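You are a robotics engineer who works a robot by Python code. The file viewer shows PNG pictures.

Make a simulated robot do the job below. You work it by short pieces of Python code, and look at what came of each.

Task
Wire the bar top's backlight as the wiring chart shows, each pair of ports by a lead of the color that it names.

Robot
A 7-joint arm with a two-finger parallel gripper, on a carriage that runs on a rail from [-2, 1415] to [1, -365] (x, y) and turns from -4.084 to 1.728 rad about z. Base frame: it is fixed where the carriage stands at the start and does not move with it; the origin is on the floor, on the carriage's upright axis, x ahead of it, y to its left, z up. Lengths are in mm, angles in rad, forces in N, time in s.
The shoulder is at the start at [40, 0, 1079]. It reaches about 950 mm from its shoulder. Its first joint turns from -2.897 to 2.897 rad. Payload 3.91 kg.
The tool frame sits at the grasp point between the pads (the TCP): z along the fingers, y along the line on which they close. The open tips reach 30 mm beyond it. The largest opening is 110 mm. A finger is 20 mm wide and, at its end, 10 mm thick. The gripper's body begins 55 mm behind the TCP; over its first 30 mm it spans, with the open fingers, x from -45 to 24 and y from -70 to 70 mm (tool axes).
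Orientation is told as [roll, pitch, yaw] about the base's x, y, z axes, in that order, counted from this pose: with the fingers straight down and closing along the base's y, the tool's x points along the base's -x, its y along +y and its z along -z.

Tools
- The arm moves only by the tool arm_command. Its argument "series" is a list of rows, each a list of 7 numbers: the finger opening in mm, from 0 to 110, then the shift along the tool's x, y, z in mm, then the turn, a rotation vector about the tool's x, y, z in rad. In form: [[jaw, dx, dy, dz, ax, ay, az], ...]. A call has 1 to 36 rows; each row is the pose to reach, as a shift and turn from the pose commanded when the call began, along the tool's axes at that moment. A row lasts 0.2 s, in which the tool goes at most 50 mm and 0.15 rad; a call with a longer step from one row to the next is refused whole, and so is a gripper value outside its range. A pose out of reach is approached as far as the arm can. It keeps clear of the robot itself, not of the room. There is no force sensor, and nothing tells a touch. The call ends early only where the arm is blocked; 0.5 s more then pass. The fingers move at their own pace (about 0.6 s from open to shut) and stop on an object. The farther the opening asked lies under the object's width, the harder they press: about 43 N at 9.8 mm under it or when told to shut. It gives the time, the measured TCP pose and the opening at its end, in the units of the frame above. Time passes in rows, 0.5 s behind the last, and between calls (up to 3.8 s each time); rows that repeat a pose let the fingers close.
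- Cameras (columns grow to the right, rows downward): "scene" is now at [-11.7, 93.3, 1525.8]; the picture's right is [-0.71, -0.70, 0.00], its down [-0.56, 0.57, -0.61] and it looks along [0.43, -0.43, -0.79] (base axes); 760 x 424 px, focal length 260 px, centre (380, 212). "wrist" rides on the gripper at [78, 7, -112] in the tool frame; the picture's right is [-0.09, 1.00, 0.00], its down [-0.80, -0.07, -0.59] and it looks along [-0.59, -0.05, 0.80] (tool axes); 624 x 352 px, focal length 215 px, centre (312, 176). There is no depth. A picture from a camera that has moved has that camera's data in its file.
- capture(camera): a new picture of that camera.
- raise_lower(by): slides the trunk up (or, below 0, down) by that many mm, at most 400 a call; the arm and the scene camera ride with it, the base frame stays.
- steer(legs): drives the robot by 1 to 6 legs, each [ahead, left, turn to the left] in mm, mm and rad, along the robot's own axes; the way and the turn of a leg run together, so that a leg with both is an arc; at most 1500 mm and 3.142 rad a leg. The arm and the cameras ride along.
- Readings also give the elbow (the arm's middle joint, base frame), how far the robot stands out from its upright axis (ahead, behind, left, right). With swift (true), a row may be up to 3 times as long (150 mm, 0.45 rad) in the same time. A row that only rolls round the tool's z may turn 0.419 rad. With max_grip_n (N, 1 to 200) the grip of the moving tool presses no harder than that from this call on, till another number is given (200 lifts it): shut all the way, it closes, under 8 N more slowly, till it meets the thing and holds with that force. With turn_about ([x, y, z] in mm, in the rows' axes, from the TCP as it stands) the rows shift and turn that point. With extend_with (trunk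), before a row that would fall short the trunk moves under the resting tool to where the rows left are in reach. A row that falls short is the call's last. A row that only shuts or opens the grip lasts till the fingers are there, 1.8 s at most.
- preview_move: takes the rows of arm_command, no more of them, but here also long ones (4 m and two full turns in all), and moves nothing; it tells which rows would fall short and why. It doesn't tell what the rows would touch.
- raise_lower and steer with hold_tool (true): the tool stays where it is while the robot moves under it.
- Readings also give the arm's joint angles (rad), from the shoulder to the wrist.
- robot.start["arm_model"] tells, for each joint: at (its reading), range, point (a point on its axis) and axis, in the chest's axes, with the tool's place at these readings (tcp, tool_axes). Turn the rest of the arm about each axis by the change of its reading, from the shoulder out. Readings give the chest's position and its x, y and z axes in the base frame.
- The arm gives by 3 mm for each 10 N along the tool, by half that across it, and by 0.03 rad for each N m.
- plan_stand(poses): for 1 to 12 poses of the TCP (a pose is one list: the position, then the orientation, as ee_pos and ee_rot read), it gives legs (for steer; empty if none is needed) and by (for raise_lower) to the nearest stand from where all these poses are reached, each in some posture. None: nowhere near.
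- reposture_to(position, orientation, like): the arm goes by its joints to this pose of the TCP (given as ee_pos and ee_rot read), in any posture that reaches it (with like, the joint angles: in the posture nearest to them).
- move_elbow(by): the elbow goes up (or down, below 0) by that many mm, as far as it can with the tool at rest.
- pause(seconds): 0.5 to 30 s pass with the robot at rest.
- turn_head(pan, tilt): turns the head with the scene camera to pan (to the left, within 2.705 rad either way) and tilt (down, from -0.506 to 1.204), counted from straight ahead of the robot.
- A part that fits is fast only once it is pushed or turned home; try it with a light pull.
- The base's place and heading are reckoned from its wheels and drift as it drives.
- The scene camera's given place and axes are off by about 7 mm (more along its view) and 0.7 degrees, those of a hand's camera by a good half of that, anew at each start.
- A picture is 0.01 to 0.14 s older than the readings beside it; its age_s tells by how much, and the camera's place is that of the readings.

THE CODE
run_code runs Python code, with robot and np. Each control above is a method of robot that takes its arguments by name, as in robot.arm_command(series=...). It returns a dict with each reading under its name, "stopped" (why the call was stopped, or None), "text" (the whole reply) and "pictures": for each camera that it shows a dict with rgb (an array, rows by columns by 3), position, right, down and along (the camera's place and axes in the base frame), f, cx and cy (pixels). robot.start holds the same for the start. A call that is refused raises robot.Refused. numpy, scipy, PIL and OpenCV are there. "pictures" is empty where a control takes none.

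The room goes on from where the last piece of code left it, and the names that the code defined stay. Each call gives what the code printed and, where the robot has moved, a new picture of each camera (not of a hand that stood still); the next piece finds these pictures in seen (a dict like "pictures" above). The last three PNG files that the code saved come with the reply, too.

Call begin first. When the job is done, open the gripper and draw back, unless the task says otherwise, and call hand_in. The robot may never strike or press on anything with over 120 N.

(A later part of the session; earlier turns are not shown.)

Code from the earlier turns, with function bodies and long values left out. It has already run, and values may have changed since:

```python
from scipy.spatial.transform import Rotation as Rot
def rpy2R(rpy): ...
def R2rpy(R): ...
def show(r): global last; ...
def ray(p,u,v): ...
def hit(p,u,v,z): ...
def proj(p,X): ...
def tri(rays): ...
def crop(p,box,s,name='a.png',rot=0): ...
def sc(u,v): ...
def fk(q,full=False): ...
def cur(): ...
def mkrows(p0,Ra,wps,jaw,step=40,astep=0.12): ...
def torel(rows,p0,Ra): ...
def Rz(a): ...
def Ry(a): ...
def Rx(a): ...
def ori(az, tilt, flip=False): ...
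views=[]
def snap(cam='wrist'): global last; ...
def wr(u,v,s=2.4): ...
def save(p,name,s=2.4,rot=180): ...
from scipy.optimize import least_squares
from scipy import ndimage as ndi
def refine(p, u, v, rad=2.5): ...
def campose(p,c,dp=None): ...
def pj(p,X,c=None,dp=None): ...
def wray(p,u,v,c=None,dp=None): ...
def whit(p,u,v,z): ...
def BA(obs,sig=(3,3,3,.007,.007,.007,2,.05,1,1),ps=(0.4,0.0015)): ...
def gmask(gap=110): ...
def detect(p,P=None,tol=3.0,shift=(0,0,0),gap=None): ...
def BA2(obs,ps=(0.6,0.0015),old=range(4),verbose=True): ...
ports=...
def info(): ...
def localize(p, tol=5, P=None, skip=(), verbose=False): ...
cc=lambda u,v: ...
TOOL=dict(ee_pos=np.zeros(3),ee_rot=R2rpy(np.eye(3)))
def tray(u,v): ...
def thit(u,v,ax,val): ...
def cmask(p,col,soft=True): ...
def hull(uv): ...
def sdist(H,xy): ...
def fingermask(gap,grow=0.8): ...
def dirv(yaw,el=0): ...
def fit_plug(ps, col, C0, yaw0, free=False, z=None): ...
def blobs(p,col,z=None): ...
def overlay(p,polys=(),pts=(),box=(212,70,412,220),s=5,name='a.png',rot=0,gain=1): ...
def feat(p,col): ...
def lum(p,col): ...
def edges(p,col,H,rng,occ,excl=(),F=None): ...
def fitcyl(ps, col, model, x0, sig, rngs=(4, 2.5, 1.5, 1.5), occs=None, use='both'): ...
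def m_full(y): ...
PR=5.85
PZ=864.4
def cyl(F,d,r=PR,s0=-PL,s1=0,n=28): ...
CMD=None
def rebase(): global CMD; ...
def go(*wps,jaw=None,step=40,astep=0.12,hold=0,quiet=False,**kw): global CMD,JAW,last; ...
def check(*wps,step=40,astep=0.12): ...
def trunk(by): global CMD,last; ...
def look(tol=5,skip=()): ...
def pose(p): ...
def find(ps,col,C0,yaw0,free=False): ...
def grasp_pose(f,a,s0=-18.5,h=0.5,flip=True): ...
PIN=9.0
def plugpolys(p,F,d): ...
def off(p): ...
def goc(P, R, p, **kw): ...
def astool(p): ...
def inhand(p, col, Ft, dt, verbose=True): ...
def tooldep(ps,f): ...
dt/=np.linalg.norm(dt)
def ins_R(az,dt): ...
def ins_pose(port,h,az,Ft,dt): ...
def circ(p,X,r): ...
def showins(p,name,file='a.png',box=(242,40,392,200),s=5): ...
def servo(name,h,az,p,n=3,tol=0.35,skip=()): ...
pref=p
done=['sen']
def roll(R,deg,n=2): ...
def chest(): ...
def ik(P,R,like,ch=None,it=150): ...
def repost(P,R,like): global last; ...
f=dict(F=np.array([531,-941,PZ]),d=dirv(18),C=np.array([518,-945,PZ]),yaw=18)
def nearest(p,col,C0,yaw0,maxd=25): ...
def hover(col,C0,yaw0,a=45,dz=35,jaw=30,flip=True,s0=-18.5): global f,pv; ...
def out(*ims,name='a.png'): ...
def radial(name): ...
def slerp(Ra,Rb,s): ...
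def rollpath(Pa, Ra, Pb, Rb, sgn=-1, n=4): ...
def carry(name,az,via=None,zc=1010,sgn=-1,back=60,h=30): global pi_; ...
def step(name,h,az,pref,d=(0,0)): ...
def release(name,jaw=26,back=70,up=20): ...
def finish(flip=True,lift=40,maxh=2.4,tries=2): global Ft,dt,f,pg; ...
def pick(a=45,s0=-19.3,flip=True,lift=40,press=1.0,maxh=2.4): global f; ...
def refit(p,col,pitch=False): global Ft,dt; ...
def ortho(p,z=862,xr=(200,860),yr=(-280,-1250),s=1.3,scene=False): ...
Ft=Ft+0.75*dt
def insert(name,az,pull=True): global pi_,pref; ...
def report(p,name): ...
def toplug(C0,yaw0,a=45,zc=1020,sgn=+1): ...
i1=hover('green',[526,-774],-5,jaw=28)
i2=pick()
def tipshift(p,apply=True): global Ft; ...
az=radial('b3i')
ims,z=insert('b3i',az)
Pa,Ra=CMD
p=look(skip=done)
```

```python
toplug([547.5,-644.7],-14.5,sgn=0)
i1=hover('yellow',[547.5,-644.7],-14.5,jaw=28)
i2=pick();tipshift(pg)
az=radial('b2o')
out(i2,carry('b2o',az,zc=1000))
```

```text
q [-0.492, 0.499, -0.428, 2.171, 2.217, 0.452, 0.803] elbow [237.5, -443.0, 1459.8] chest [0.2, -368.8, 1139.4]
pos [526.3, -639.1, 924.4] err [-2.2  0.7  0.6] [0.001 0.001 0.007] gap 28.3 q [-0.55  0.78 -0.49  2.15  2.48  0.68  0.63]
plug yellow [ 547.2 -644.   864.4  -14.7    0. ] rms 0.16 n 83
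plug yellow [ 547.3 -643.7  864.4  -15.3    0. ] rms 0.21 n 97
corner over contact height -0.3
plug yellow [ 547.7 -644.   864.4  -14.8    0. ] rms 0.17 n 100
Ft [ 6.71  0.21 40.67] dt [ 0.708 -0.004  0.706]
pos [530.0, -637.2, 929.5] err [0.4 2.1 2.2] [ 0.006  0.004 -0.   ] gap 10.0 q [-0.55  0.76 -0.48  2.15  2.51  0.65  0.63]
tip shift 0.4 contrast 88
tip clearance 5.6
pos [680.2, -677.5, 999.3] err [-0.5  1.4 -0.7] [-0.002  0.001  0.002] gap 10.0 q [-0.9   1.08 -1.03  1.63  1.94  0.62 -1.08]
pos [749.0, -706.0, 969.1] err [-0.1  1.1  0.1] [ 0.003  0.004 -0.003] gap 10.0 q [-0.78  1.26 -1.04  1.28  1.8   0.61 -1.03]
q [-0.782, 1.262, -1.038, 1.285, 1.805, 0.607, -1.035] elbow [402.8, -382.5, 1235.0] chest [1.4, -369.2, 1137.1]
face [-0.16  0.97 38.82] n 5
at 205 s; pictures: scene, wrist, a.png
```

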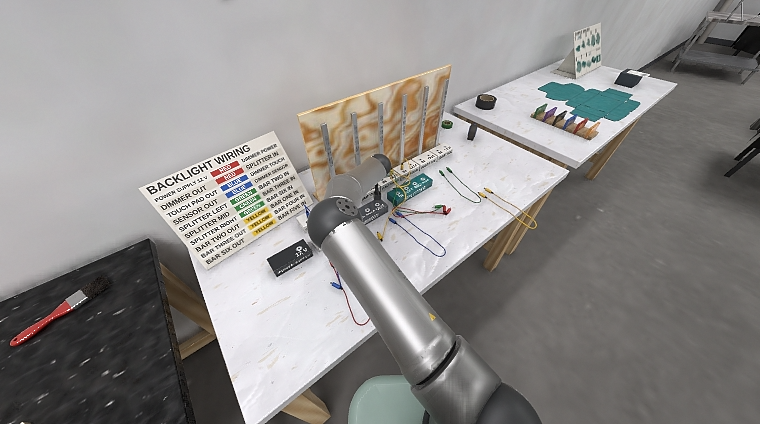

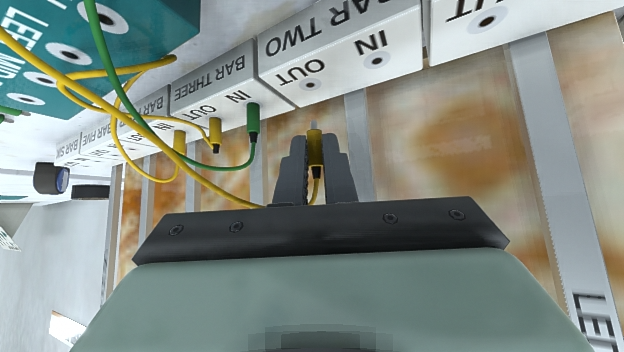

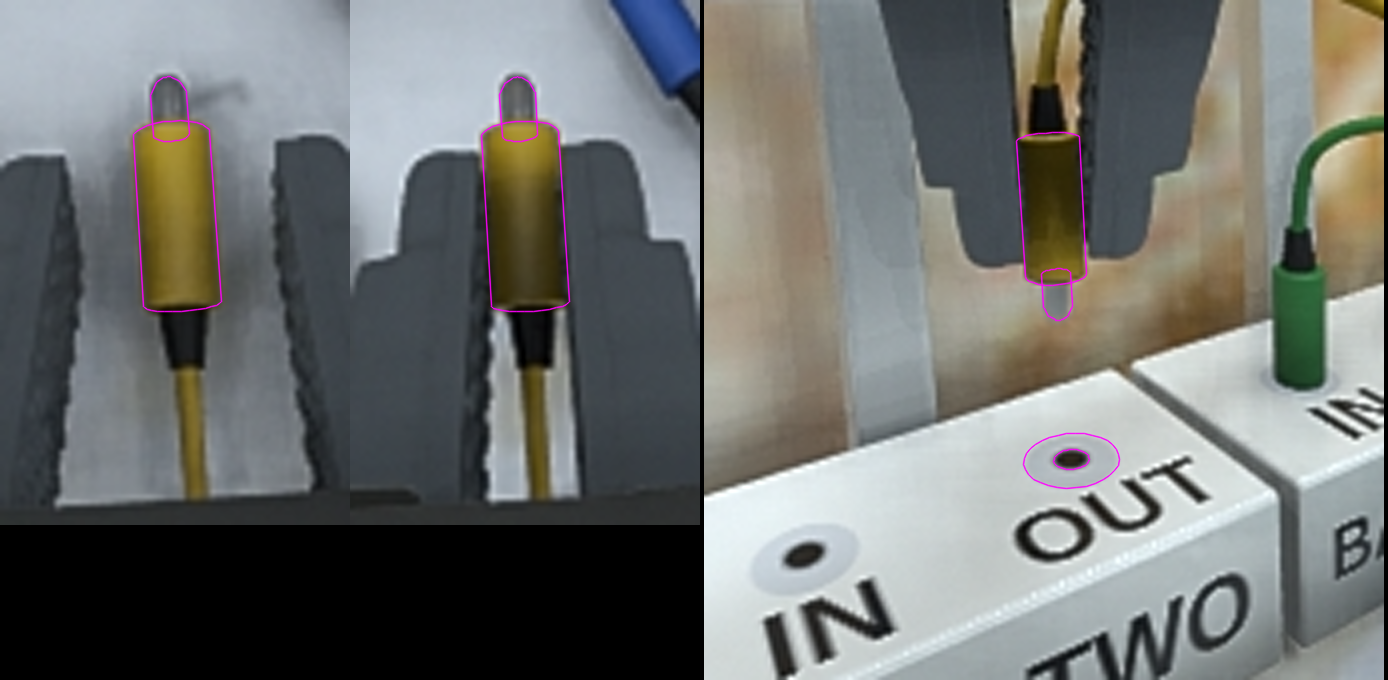

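```python
ims,z=insert('b2o',az)
if z<0.6: ims.append(release('b2o'))
out(*ims,name='b.png')
print(robot.move_elbow(by=120)['text'][:0]);last=robot.pause(seconds=.5);rebase();info()
Pa,Ra=CMD
go(*rollpath(Pa+[0,0,15],Ra,[540,-620,1040],ori(-10,38,True),+1),astep=.14,step=30,hold=1,jaw=26);info()
p=look(skip=done);print(blobs(p,'yellow',PZ))
out(overlay(p,[],[],(112,0,512,215),3,None))
```

```text
face [-0.34  0.55 15.64] n 4
face [ 0.29 -0.13 17.19] n 4
cmd h 9.0 face [ 0.41 -0.29  8.65] n 4
cmd h 4 face [ 0.84 -0.6   5.71] n 4
cmd h 0 face [ 0.88 -0.56  4.43] n 4
cmd h -4 face [ 0.6  -0.65  1.13] n 4
cmd h -7 face [ 0.9  -0.61 -1.15] n 3
cmd h -8.5 face [ 1.02 -0.51 -1.04] n 3
cmd h 0.9608702356375716 face [ 0.86 -0.68 -1.02] n 4
cmd h -7 face [ 1.04 -0.55 -1.11] n 3
rise under the pull 0.09
cmd h -1 face [ 0.92 -0.63 -1.08] n 3
pos [703.2, -687.6, 997.8] err [-1.2  0.6  0.2] [ 0.004 -0.001  0.007] gap 26.1 q [-0.88  1.14 -1.06  1.52  1.89  0.64 -1.22]

q [-0.48, 0.853, -0.349, 1.525, 1.634, 0.183, -1.443] elbow [335.2, -462.6, 1364.5] chest [1.4, -368.9, 1138.7]
pos [546.6, -621.5, 1039.5] err [-0.2  1.3  0.6] [-0.005 -0.    -0.003] gap 26.1 q [-0.27  0.44 -0.11  2.07  1.64  0.22  1.16]
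pos [542.7, -620.2, 1040.7] err [ 2.7 -0.2  0.7] [-0.003  0.006 -0.005] gap 26.1 q [-0.29  0.43 -0.13  2.08  1.59  0.23  1.33]
q [-0.288, 0.429, -0.131, 2.079, 1.59, 0.232, 1.33] elbow [205.3, -470.0, 1471.3] chest [1.2, -369.5, 1140.6]
[(array([ 930. , -198.8]), 86.9, array([ 7., 17.]), (3, 1)), (array([ 898.1, -239.9]), -86.9, array([30., 98.]), (32, 13)), (array([ 743.1, -812.6]), -3.8, array([ 6., 26.]), (415, 7)), (array([ 727. , -897.5]), -18.8, array([7., 8.]), (476, 2)), (array([ 857.2, -275. ]), -83.9, array([27., 91.]), (57, 32)), (array([ 697.5, -813.7]), 16.7, array([13., 57.]), (423, 37)), (array([ 689.6, -850.5]), 80.5, array([ 6., 31.]), (450, 35)), (array([ 554.8, -609.6]), -12.4, array([11., 27.]), (309, 168))]
at 226 s; pictures: scene, wrist, b.png, a.png
```

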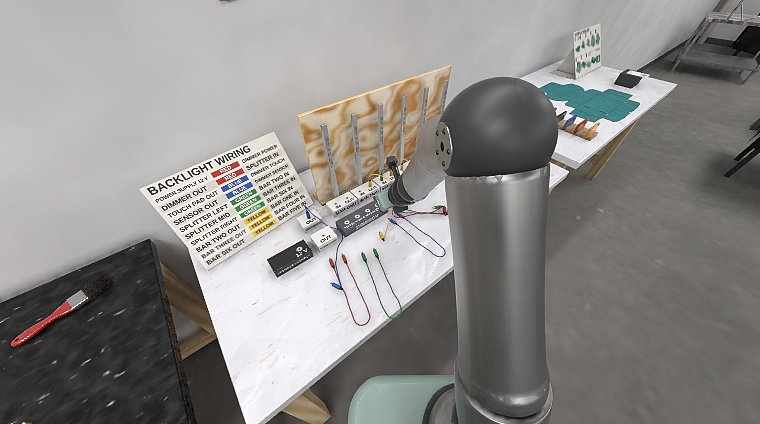

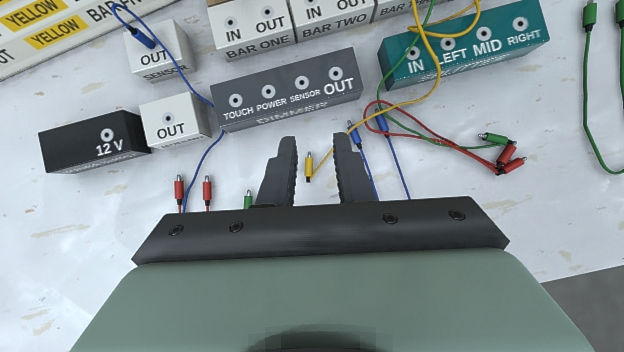

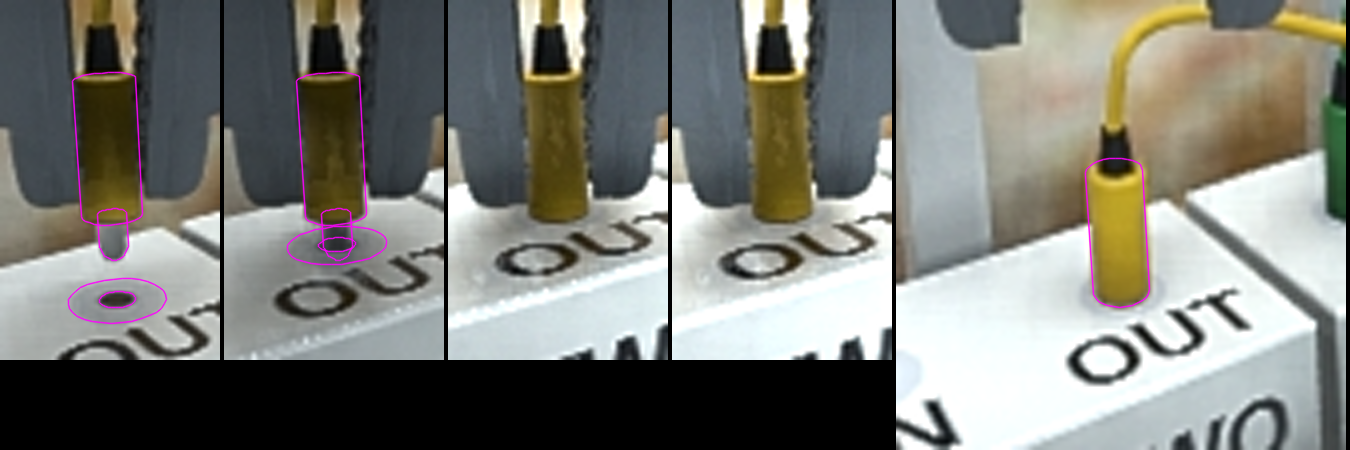

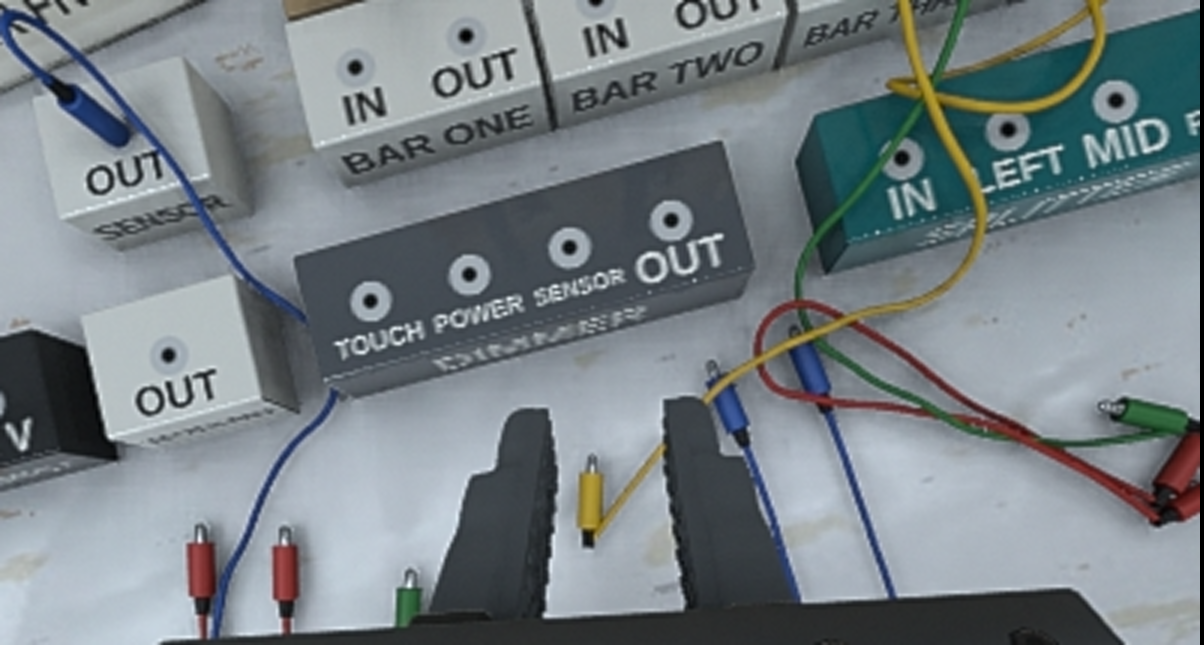

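```python
i1=hover('yellow',[554.8,-609.6],-12.4,jaw=26)
i2=pick();tipshift(pg)
az=radial('b1i');R=ins_R(az,dt)
Pa=CMD[0].copy();Pa[2]=990
go((Pa,CMD[1]),*rollpath(Pa,CMD[1],[630,-570,1000],R,-1),([700,-455,1000],R),([705,-500,975],R),step=30,astep=.14)
P,R=ins_pose(ports['b1i'],PIN+30,az,Ft,dt);go((P,R),step=20,hold=2);info()
pi_=look(skip=done);report(pi_,'b1i');out(i2,showins(pi_,'b1i',None,(232,30,402,200),4))
```

```text
pos [535.8, -606.0, 922.2] err [ 0.2 -0.6 -1.6] [-0.003  0.005 -0.002] gap 26.1 q [-0.57  0.75 -0.42  2.17  2.57  0.64  0.55]
plug yellow [ 558.  -608.5  864.4  -15.9    0. ] rms 0.18 n 80
plug yellow [ 558.3 -608.7  864.4  -16.    -0. ] rms 0.23 n 92
corner over contact height -0.2
plug yellow [ 558.9 -608.6  864.4  -15.7    0. ] rms 0.3 n 97
Ft [ 7.28 -0.1  41.47] dt [ 0.703 -0.003  0.711]
pos [537.8, -603.0, 928.9] err [ 0.1 -0.   1.8] [-0.005  0.002 -0.001] gap 10.3 q [-0.63  0.75 -0.45  2.18  2.66  0.62  0.55]
tip shift -0.5 contrast 82
tip clearance 5.7
pos [620.5, -574.0, 999.6] err [2.  0.1 0.9] [-0.002  0.003 -0.004] gap 10.3 q [-1.17  1.   -1.12  1.98  2.14  0.75 -1.25]
pos [707.7, -500.2, 974.3] err [ 2.7 -0.2 -0.7] [-0.001  0.    -0.007] gap 10.3 q [-1.25  1.16 -1.1   1.72  2.06  0.62 -1.31]
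pos [750.4, -549.3, 968.9] err [ 3.2 -1.7 -0.3] [-0.001  0.    -0.005] gap 10.3 q [-1.09  1.22 -1.08  1.51  1.97  0.64 -1.21]
q [-1.087, 1.222, -1.077, 1.513, 1.967, 0.637, -1.213] elbow [377.0, -270.4, 1250.5] chest [1.0, -368.3, 1139.5]
face [ 2.22 -1.36 39.24] n 3
at 240 s; pictures: scene, wrist, a.png
```

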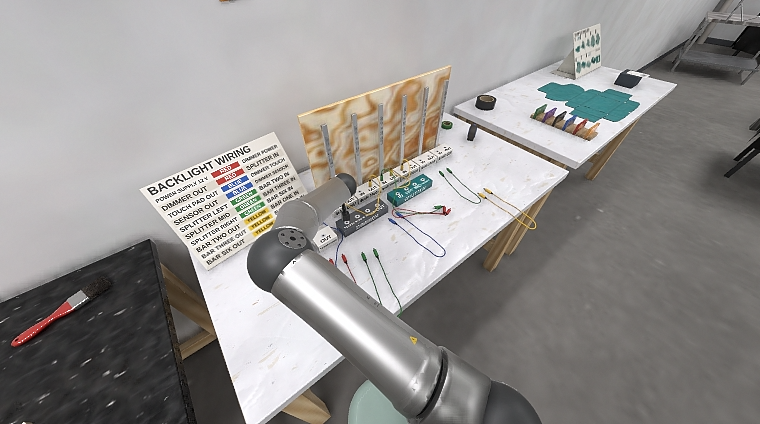

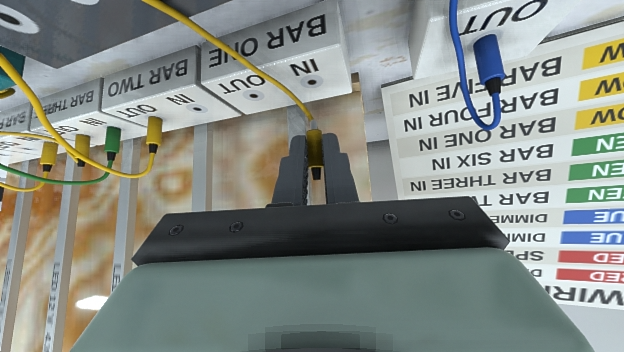

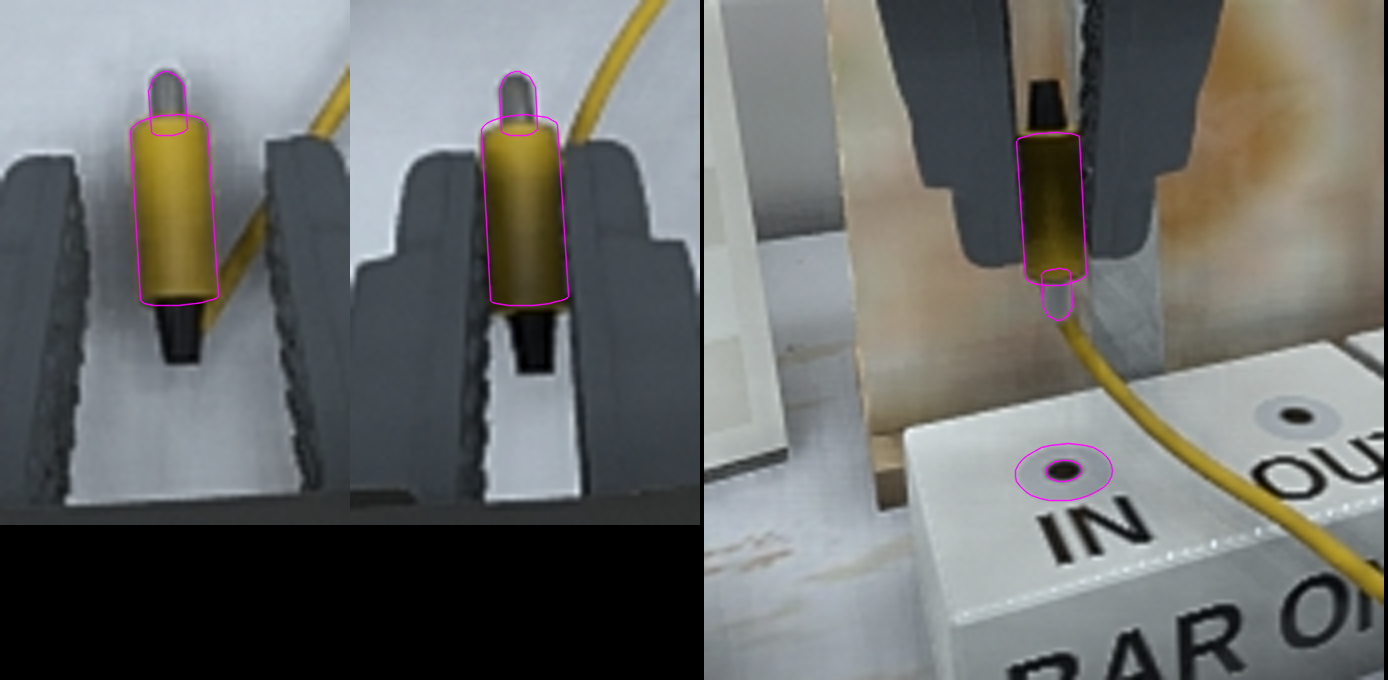

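```python
def marks(p,col,F,d):
    # image rows of pin tip, front rim and relief end along the plug's axis
    n=np.array([d[2],0,-d[0]]);g=p['rgb'].astype(float).mean(2);ch=feat(p,col);res=[]
    for (s0,h),im,sg in [((9.3,0),g,1),((0,PR),ch,-1),((-35.3,-2.5),g,-1)]:
        s=np.arange(s0-4,s0+4,.05);V=0
        for y in ((-.8,0,.8) if s0>-20 else (-1.2,-.6,0,.6,1.2)):
            uv=pj(TOOL,F+s[:,None]*d+n*h+[0,y,0]);V=V+ndi.map_coordinates(im,[uv[:,1]-.5,uv[:,0]-.5],order=3)
        G=sg*(V[14:]-V[:-14]);k=G.argmax();w=np.clip(G-.7*G[k],0,None)*(abs(np.arange(len(G))-k)<20);sk=(w*s[7:-7]).sum()/w.sum()
        res.append(pj(TOOL,F+sk*d+n*h)[1])
    return np.array(res)
def markpred(F,d):
    n=np.array([d[2],0,-d[0]]);return np.array([pj(TOOL,F+s*d+n*h)[1] for s,h in [(9.3,0),(0,PR),(-35.3,-2.5)]])
def slipfit(pre,post,col,F0,d0):
    bias=marks(pre,col,F0,d0)-markpred(F0,d0);m=marks(post,col,F0,d0)-bias;n0=np.array([d0[2],0,-d0[0]]);th0=np.arctan2(d0[0],d0[2])
    def mod(y):
        th=th0+np.radians(y[1]);d=np.array([np.sin(th),0,np.cos(th)]);return F0-d0*19+d*(19+y[0])+n0*y[2],d
    s=least_squares(lambda y:np.r_[(markpred(*mod(y))-m)/[.12,.25,.12],y/[3,5,.5]],np.zeros(3))
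    print('bias',bias.round(2),'moved px',(m-markpred(F0,d0)).round(2),'axial, pitch, depth',s.x.round(2),'res',s.fun.round(1));return mod(s.x)
k=[i for i,v in enumerate(views) if v is pg][0];F0=Ft+.5*dt
Fn,dn=slipfit(views[k-1],pg,'yellow',F0,dt);slipfit(views[k-1],pi_,'yellow',F0,dt)
print((Fn+dn*PIN-Ft-dt*PIN).round(2))
out(overlay(pg,plugpolys(TOOL,Fn,dn),[],(290,112,340,190),9,None,gain=1.3),overlay(views[k-1],[],[],(290,112,340,190),9,None,gain=1.3),overlay(pg,[],[],(290,112,340,190),9,None,gain=1.3))
```

```text
bias [-0.41  0.17  1.  ] moved px [1.   1.44 1.96] axial, pitch, depth [-1.51  2.6   0.42] res [ 0.1  1.1 -0.6 -0.5  0.5  0.8]
bias [-0.41  0.17  1.  ] moved px [-2.11  1.69  2.03] axial, pitch, depth [-2.1  13.61  3.21] res [ 4.1 -0.2 -4.3 -0.7  2.7  6.4]
[ 0.43  0.   -1.88]
at 240 s; pictures: a.png
```

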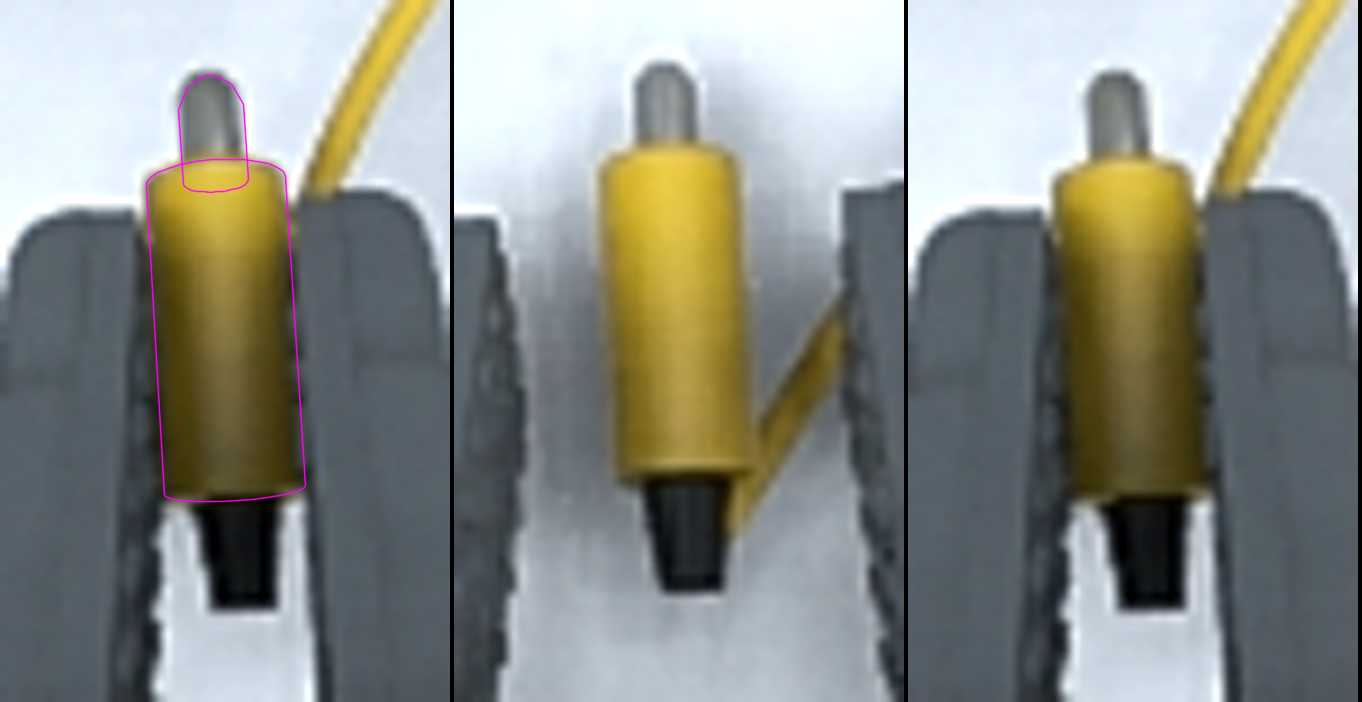

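```python
Ft=(Fn+(F0-1.5*dt))/2;dt=(dn+dt)/np.linalg.norm(dn+dt)
ims,z=insert('b1i',az)
if z<0.6: ims.append(release('b1i'))
out(*ims,name='b.png')
```

```text
face [-1.45 -0.24 14.95] n 4
face [ 0.41  0.15 16.49] n 4
cmd h 9.0 face [-0.54  0.78  9.92] n 3
cmd h 4 face [-0.23  1.04  7.92] n 3
cmd h 0 face [-0.17  0.98  7.79] n 3
cmd h 12.0 face [-0.85  0.18 11.44] n 3
Traceback (most recent call last):
  File "code50", line 3, in <module>
    ims,z=insert('b1i',az)
          ~~~~~~^^^^^^^^^^
  File "code42", line 10, in insert
    if (h==0 and z>7) or (h==-4 and z>5.5): ims.append(showins(p,name,None,box,4));out(*ims);step(name,PIN+3,az,pref);raise RuntimeError('pin does not go in')
                                                                                                                      ^^^^^^^^^^^^^^^^^^^^^^^^^^^^^^^^^^^^^^^^
RuntimeError: pin does not go in
at 245 s; pictures: scene, wrist, a.png
```

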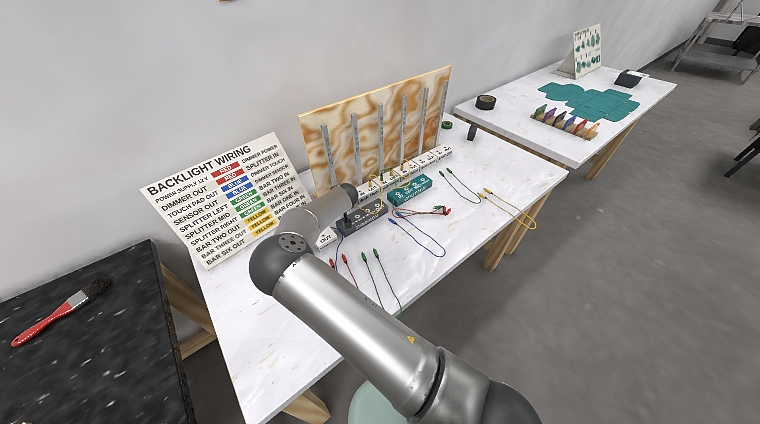

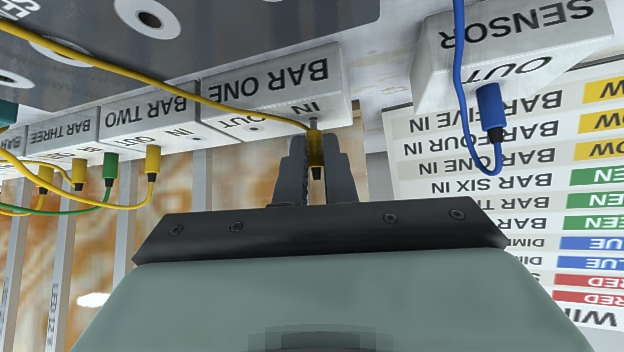

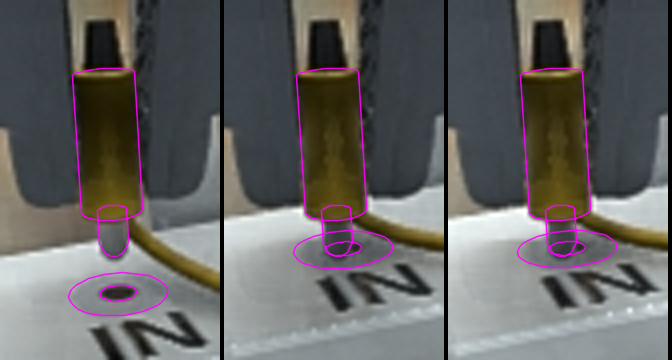

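```python
def fine(name,az,p,h=PIN+1.8,d=None,n=6,tol=.45):
    b=dirv(az)*.8-dirv(az+90)*.25+(0 if d is None else np.r_[d,0])
    for i in range(n):
        Pm,Rm=pose(p);e=ports[name]+b+[0,0,h-PIN]-(Pm+Rm@(Ft+dt*PIN))
        if i and np.linalg.norm(e[:2])<tol and abs(e[2])<1.2: break
        R=ins_R(az,dt);dR=R@Rm.T if np.linalg.norm(Rot.from_matrix(R@Rm.T).as_rotvec())>.015 else np.eye(3)
        go((CMD[0]+e*(1 if np.linalg.norm(e)>2.5 else .7)+(Rm-dR@Rm)@(Ft+dt*PIN),dR@CMD[1]),step=6,hold=1,quiet=True);p=look(skip=done+[name]);print('fine',end=' ');report(p,name)
    return p
def push(name,h,base):
    P0,R0_,h0=base;go((P0+[0,0,h-h0],R0_),step=5,hold=1,quiet=True);p=look(skip=done+[name]);print('cmd h',round(h,1),end=' ');F,dd=report(p,name)
    return p,F[2]-ports[name][2]
def insert(name,az,pull=True,d=None):
    global pref,pi_
    box=(287,95,342,185)
    P,R=ins_pose(ports[name],PIN+7,az,Ft,dt);goc(P,R,pi_,step=15,hold=1,quiet=True);p=look(skip=done);report(p,name)
    ims=[showins(p,name,None,box,4)]
    pref=fine(name,az,p,d=d);Pm,Rm=pose(pref);base=(CMD[0].copy(),CMD[1].copy(),(Pm+Rm@Ft-ports[name])[2])
    for h in [5,1,-4,-7,-8.5]:
        p,z=push(name,h,base)
        if h==5: ims.append(showins(p,name,None,box,4))
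        if (h==1 and z>7) or (h==-4 and z>5.5):
            ims.append(showins(p,name,None,box,4));out(*ims);pi_,z=push(name,PIN+4,base);raise RuntimeError('pin does not go in')
    ims.append(overlay(p,[],[],box,4,None,180,gain=1.5))
    if pull:
        p,z1=push(name,z+2,base)
        p,z=push(name,-7,base);print('rise under the pull',round(z1-z,2))
    p,z=push(name,-1,base);pi_=p
    return ims,z
pi_=look(skip=done+['b1i'])
ims,z=insert('b1i',az)
if z<0.6: ims.append(release('b1i'))
out(*ims,name='b.png')
```

```text
face [-0.58  0.69 16.6 ] n 3
fine face [ 1.61 -0.65 11.16] n 3
fine face [ 2.17 -0.83 10.55] n 2
fine face [-0.37 -0.23 10.79] n 3
fine face [ 0.73 -0.1  10.93] n 3
cmd h 5 face [ 1.09 -0.23  7.43] n 3
cmd h 1 face [ 1.44 -0.54  6.86] n 3
cmd h -4 face [ 2.38 -0.7   3.19] n 3
cmd h -7 face [ 2.99 -1.48 -1.16] n 1
cmd h -8.5 face [ 3.19 -1.65 -1.57] n 1
cmd h 0.4 face [ 2.62 -0.94 -1.29] n 1
cmd h -7 face [ 2.93 -1.35 -1.11] n 1
rise under the pull -0.19
cmd h -1 face [ 2.95 -1.21 -1.38] n 1
pos [701.0, -535.9, 995.8] err [ 3.6 -0.3 -0. ] [ 0.001  0.003 -0.005] gap 25.4 q [-1.2   1.13 -1.13  1.74  2.08  0.69 -1.38]
at 255 s; pictures: scene, wrist, b.png
```

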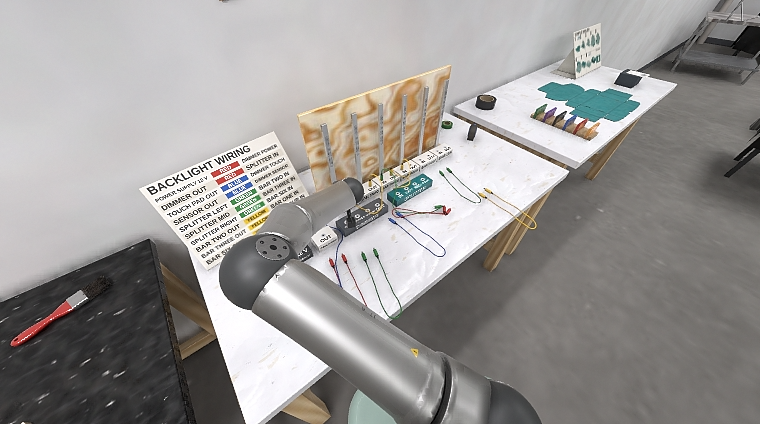

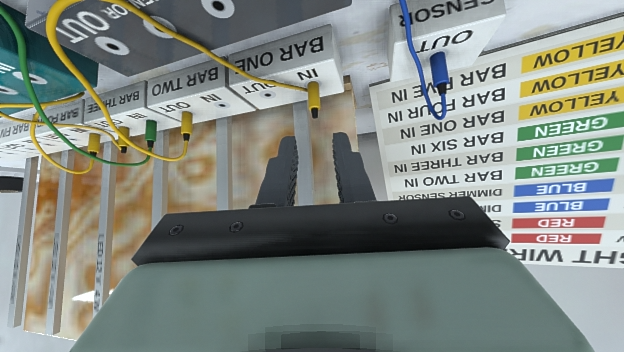

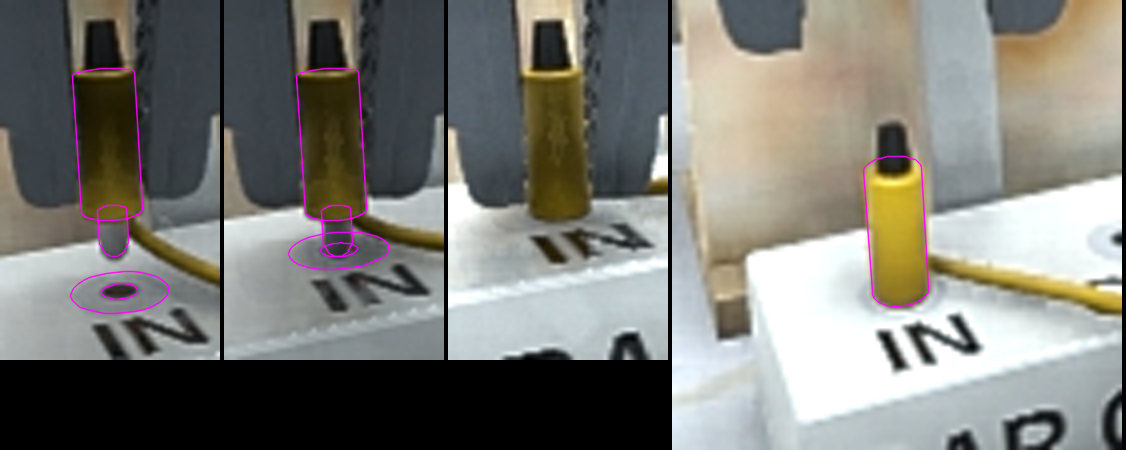

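```python
def elbow(by):
    global last
    last=robot.move_elbow(by=by);rebase();info()
go((CMD[0]+[-30,0,25],CMD[1]),quiet=True);elbow(150)
Pa,Ra=CMD
go(*rollpath(Pa,Ra,[610,-610,1050],ori(-10,36,True),+1),astep=.14,step=30,hold=1,jaw=26);info()
p=look(skip=done);i0=overlay(p,[],[],(132,0,492,215),2.5 if 0 else 3,None)
toplug([523,-507],-17,sgn=0)
i1=hover('green',[523,-507],-17,jaw=28)
i2=pick();tipshift(pg);out(i0,i2)
```

```text
q [-0.745, 0.663, -0.382, 1.857, 2.381, 0.222, -2.211] elbow [294.6, -386.9, 1419.2] chest [1.1, -369.4, 1139.4]
pos [613.3, -603.8, 1049.0] err [-1.6 -0.1  1.5] [-0.002  0.001  0.002] gap 25.4 q [ 0.08  0.57  0.46  1.86  2.49 -0.16  0.1 ]
pos [608.7, -611.2, 1050.5] err [-1.3 -1.2  0.5] [-0.     0.004  0.002] gap 25.4 q [ 0.17  0.58  0.55  1.85  2.44 -0.2   0.38]
q [0.166, 0.583, 0.546, 1.854, 2.438, -0.201, 0.375] elbow [206.2, -556.4, 1437.8] chest [1.2, -369.3, 1139.3]
q [-1.089, 0.436, -0.695, 2.398, 2.784, 0.415, 0.578] elbow [214.6, -337.7, 1470.9] chest [0.2, -369.7, 1138.8]
pos [504.1, -502.6, 925.0] err [-0.1 -1.3  1.2] [ 0.002 -0.     0.001] gap 28.5 q [-1.14  0.82 -0.75  2.38  2.8   0.72  0.78]
plug green [ 525.2 -508.4  864.4  -17.2   -0. ] rms 0.13 n 83
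plug green [ 525.8 -508.1  864.4  -16.8    0. ] rms 0.14 n 97
corner over contact height -0.3
plug green [ 526.  -507.9  864.4  -17.2   -0. ] rms 0.13 n 100
Ft [ 6.08  0.27 40.06] dt [0.708 0.01  0.706]
pos [505.8, -501.4, 928.2] err [-0.6 -0.7  0.2] [-0.006 -0.002  0.003] gap 10.3 q [-1.18  0.84 -0.79  2.37  2.76  0.72  0.83]
tip shift 2.2 contrast 71
tip clearance 6.5
at 271 s; pictures: scene, wrist, a.png
```

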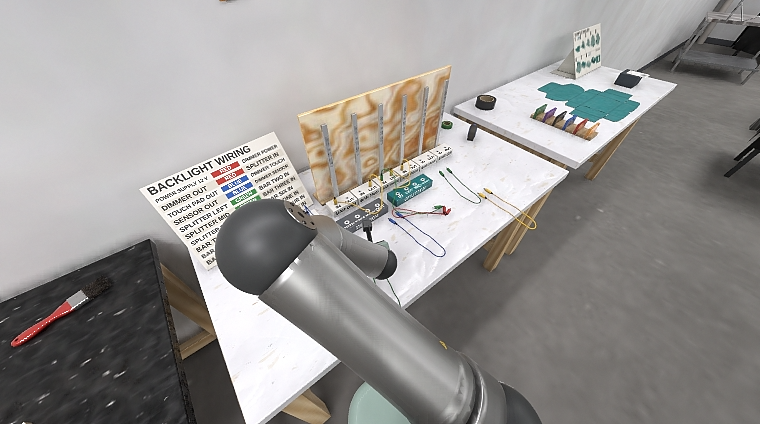

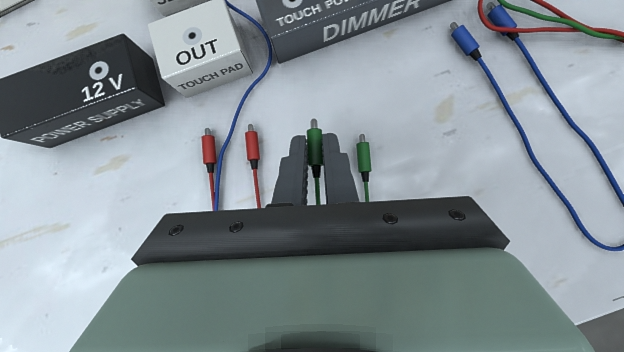

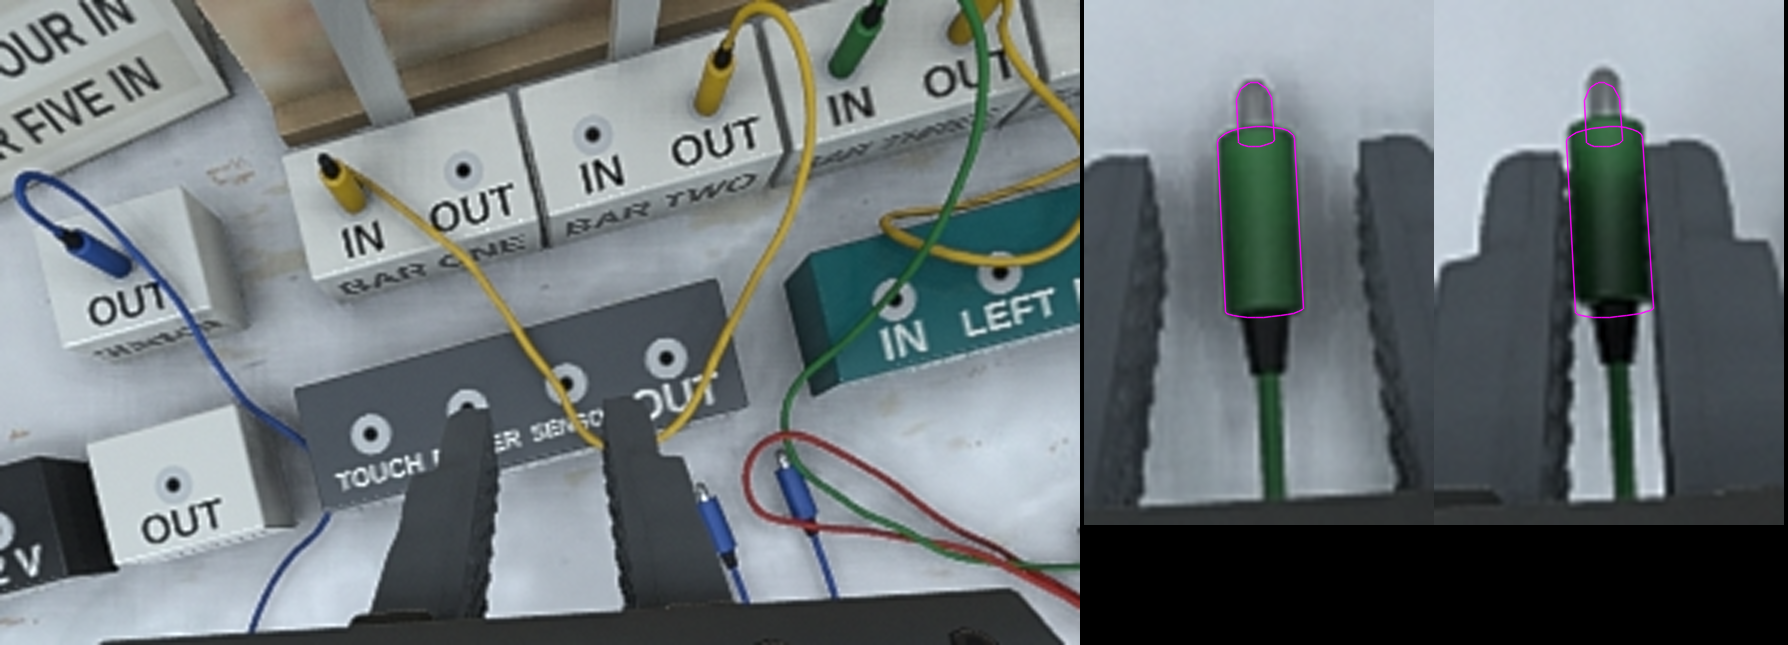

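```python
def slip(apply=True):
    global Ft,dt
    k=[i for i,v in enumerate(views) if v is pg][0]
    Fn,dn=slipfit(views[k-1],pg,f['col'],Ft,dt)
    if apply: Ft,dt=Fn,dn
    print('tip clearance',round(Ft@dt-np.array([10*np.sign(dt[0]),0,30])@dt,1))
Ft=Ft-2.2*dt;slip()
az=radial('b2i')
out(carry('b2i',az,zc=1000))
```

```text
bias [-0.52  0.22  0.54] moved px [-2.17 -2.17 -2.17] axial, pitch, depth [1.64 0.5  0.02] res [ 0.   0.  -0.   0.5  0.1  0. ]
tip clearance 5.9
pos [676.5, -623.3, 1000.8] err [-0.3  0.4  0.8] [-0.004 -0.002  0.002] gap 10.4 q [-1.14  1.36 -1.39  1.73  2.13  0.92 -0.92]
pos [749.6, -658.3, 971.3] err [ 1.3 -2.   2.2] [-0.005 -0.002  0.002] gap 10.4 q [-0.97  1.48 -1.4   1.39  2.1   0.86 -0.99]
q [-0.974, 1.485, -1.398, 1.388, 2.103, 0.86, -0.988] elbow [405.3, -309.3, 1166.7] chest [0.4, -369.4, 1138.6]
face [ 1.28 -1.93 40.5 ] n 2
at 278 s; pictures: scene, wrist, a.png
```

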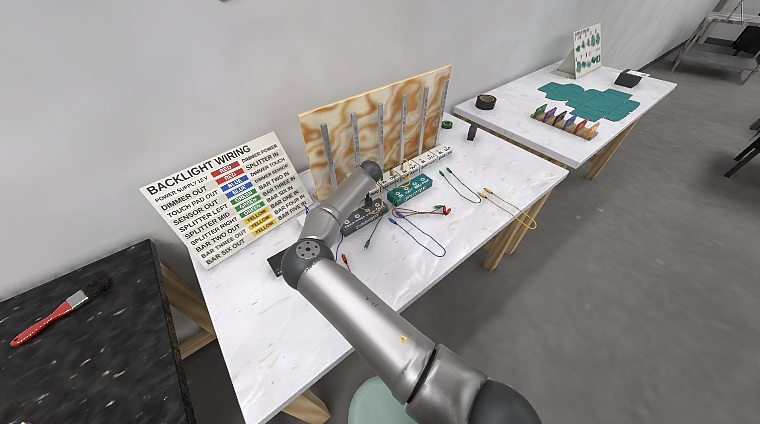

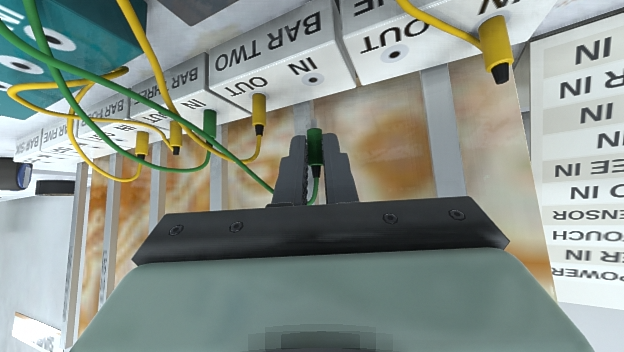

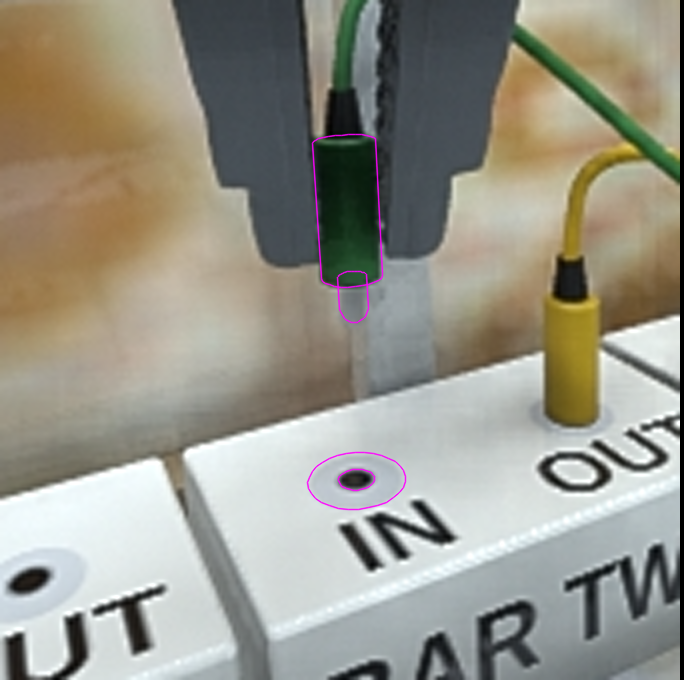

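```python
ims,z=insert('b2i',az)
if z<0.6: ims.append(release('b2i'))
out(*ims,name='b.png')
go((CMD[0]+[-30,0,25],CMD[1]),quiet=True);elbow(220)
Pa,Ra=CMD
go(*rollpath(Pa,Ra,[600,-720,1090],ori(-10,34,True),+1),astep=.14,step=30,hold=1,jaw=110);info()
p=look(skip=done);out(ortho(p,z=880,xr=(420,850),yr=(-300,-1150),s=1.7))
```

```text
face [ 1.02  0.7  14.44] n 2
fine face [ 1.06 -0.3  12.11] n 2
fine face [-0.52 -0.26 12.29] n 3
fine face [-0.09 -0.9  10.41] n 3
fine face [ 0.38 -0.78 11.38] n 3
cmd h 5 face [-0.07 -0.58  6.27] n 2
cmd h 1 face [-0.06 -0.53  4.83] n 2
cmd h -4 face [ 1.25 -0.42  1.8 ] n 3
cmd h -7 face [ 1.33 -0.34  0.04] n 3
cmd h -8.5 face [ 1.46 -0.35  0.08] n 3
cmd h 2.1 face [ 1.32 -0.37  0.03] n 3
cmd h -7 face [ 1.26 -0.29 -0.01] n 3
rise under the pull 0.04
cmd h -1 face [ 1.35 -0.32  0.03] n 3
pos [701.0, -639.2, 997.3] err [ 0.6 -1.7  2. ] [-0.003 -0.003  0.007] gap 25.4 q [-1.09  1.45 -1.43  1.63  2.17  0.94 -1.1 ]
q [-0.541, 0.728, -0.33, 1.738, 2.203, 0.192, -2.058] elbow [307.1, -438.7, 1406.2] chest [2.6, -369.3, 1147.4]
pos [603.0, -715.9, 1088.3] err [0.  0.6 1.2] [ 0.004  0.    -0.01 ] gap 110.2 q [ 0.48  0.72  0.81  1.65  2.48 -0.43 -0.02]
pos [600.1, -720.9, 1091.7] err [ 0.1 -0.9  1.7] [ 0.003 -0.    -0.001] gap 110.2 q [ 0.51  0.73  0.84  1.64  2.48 -0.46  0.08]
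q [0.508, 0.733, 0.843, 1.642, 2.48, -0.457, 0.077] elbow [166.9, -635.0, 1413.2] chest [2.6, -369.3, 1147.6]
at 308 s; pictures: scene, wrist, b.png, a.png
```

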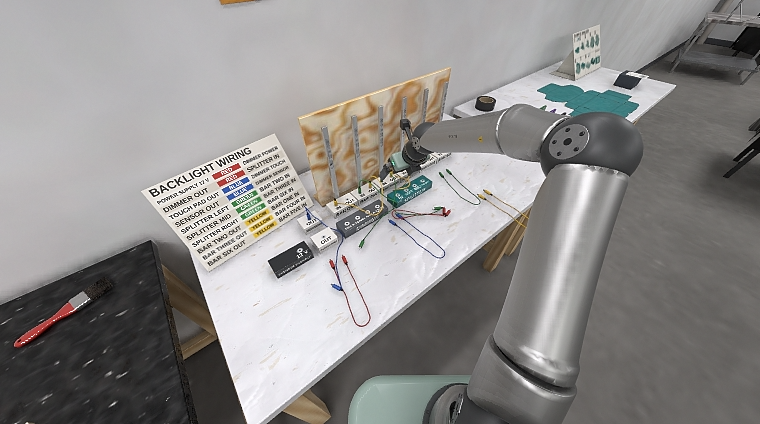

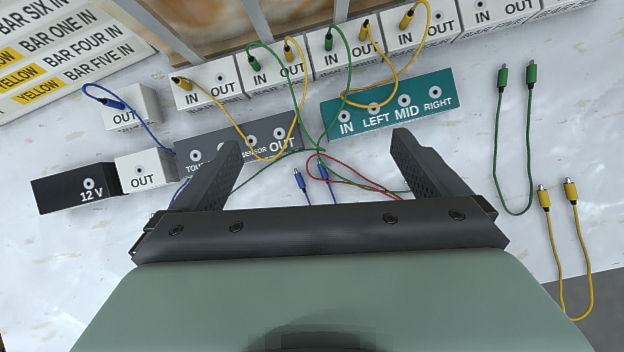

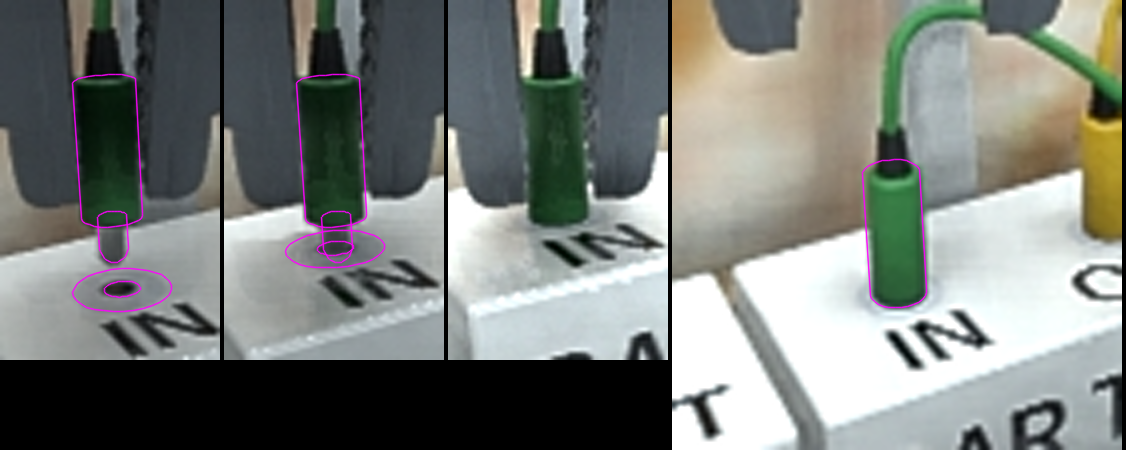

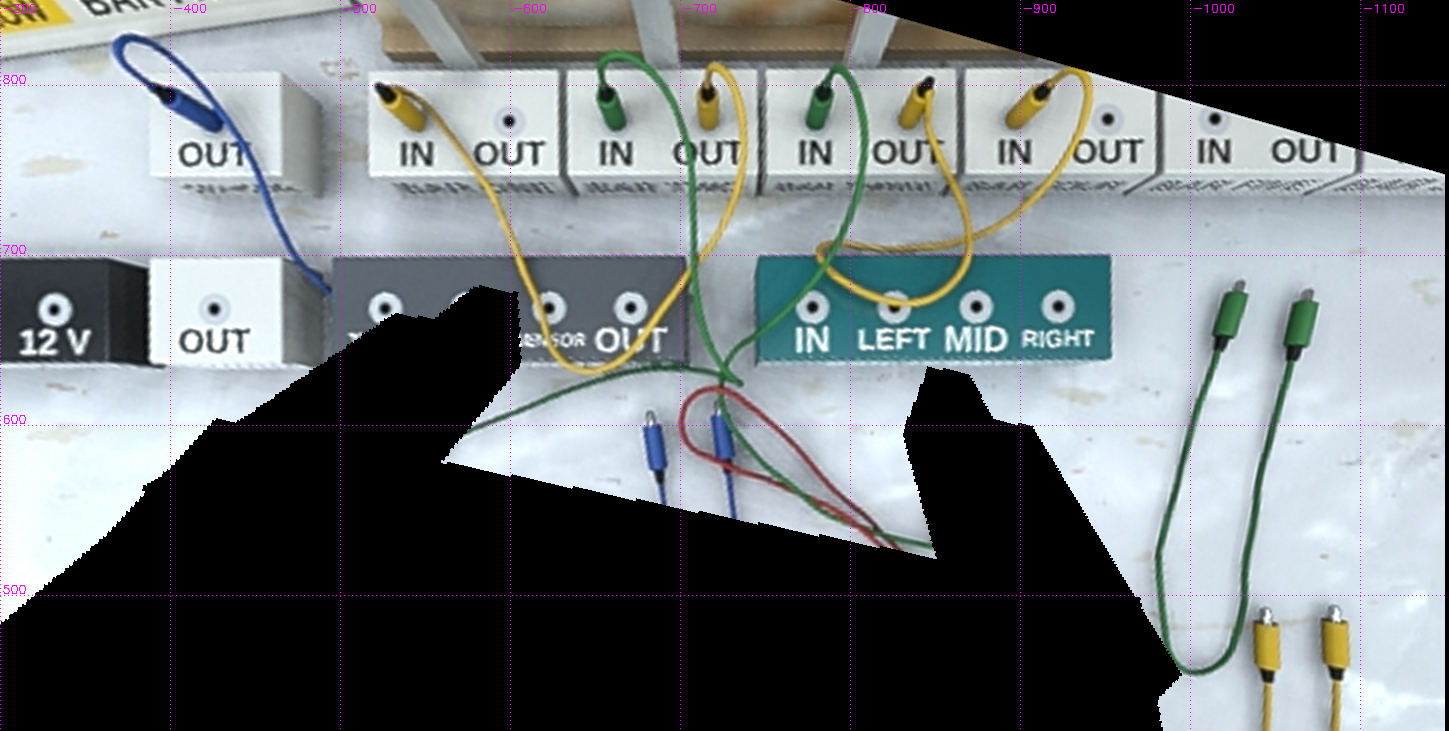

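```python
toplug([560.3,-453],-12,sgn=0,zc=1050)
i1=hover('red',[560.3,-453],-12,jaw=26)
i2=pick();slip()
az=0.
out(i1,i2,carry('psu',az,zc=1000))
```

```text
q [-1.176, 0.41, -0.663, 2.302, 2.772, 0.291, 0.604] elbow [200.7, -324.5, 1484.6] chest [2.6, -369.8, 1147.2]
pos [541.2, -448.4, 926.3] err [0.1 0.5 2.5] [ 0.002  0.005 -0.008] gap 25.3 q [-1.3   0.9  -0.8   2.29  2.76  0.67  0.92]
plug red [ 560.1 -453.6  864.4  -12.4   -0. ] rms 0.12 n 81
plug red [ 560.6 -453.2  864.4  -11.9    0. ] rms 0.15 n 98
corner over contact height -0.2
plug red [ 560.6 -453.6  864.4  -12.1    0. ] rms 0.18 n 100
Ft [ 6.96  0.01 41.15] dt [0.705 0.001 0.709]
pos [541.2, -450.0, 928.0] err [ 1.  -1.8  1.1] [ 0.     0.005 -0.003] gap 10.1 q [-1.29  0.89 -0.79  2.29  2.76  0.67  0.91]
bias [-0.85  0.04  0.43] moved px [0.67 0.3  0.19] axial, pitch, depth [-0.14 -1.76 -0.05] res [-0.  -0.1  0.1 -0.  -0.4 -0.1]
tip clearance 5.9
pos [575.4, -362.8, 1000.7] err [-0.8 -0.7  0.7] [0.006 0.002 0.002] gap 10.1 q [-1.78  1.33 -1.44  2.2   2.2   1.02 -0.93]
pos [641.5, -349.5, 969.8] err [0.2 0.3 0.1] [ 0.006 -0.002 -0.002] gap 10.1 q [-1.69  1.43 -1.4   1.97  2.22  0.99 -1.21]
q [-1.689, 1.433, -1.405, 1.972, 2.222, 0.99, -1.213] elbow [259.1, -89.1, 1191.1] chest [0.8, -370.5, 1145.2]
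face [-0.55 -0.19 39.82] n 4
at 324 s; pictures: scene, wrist, a.png
```

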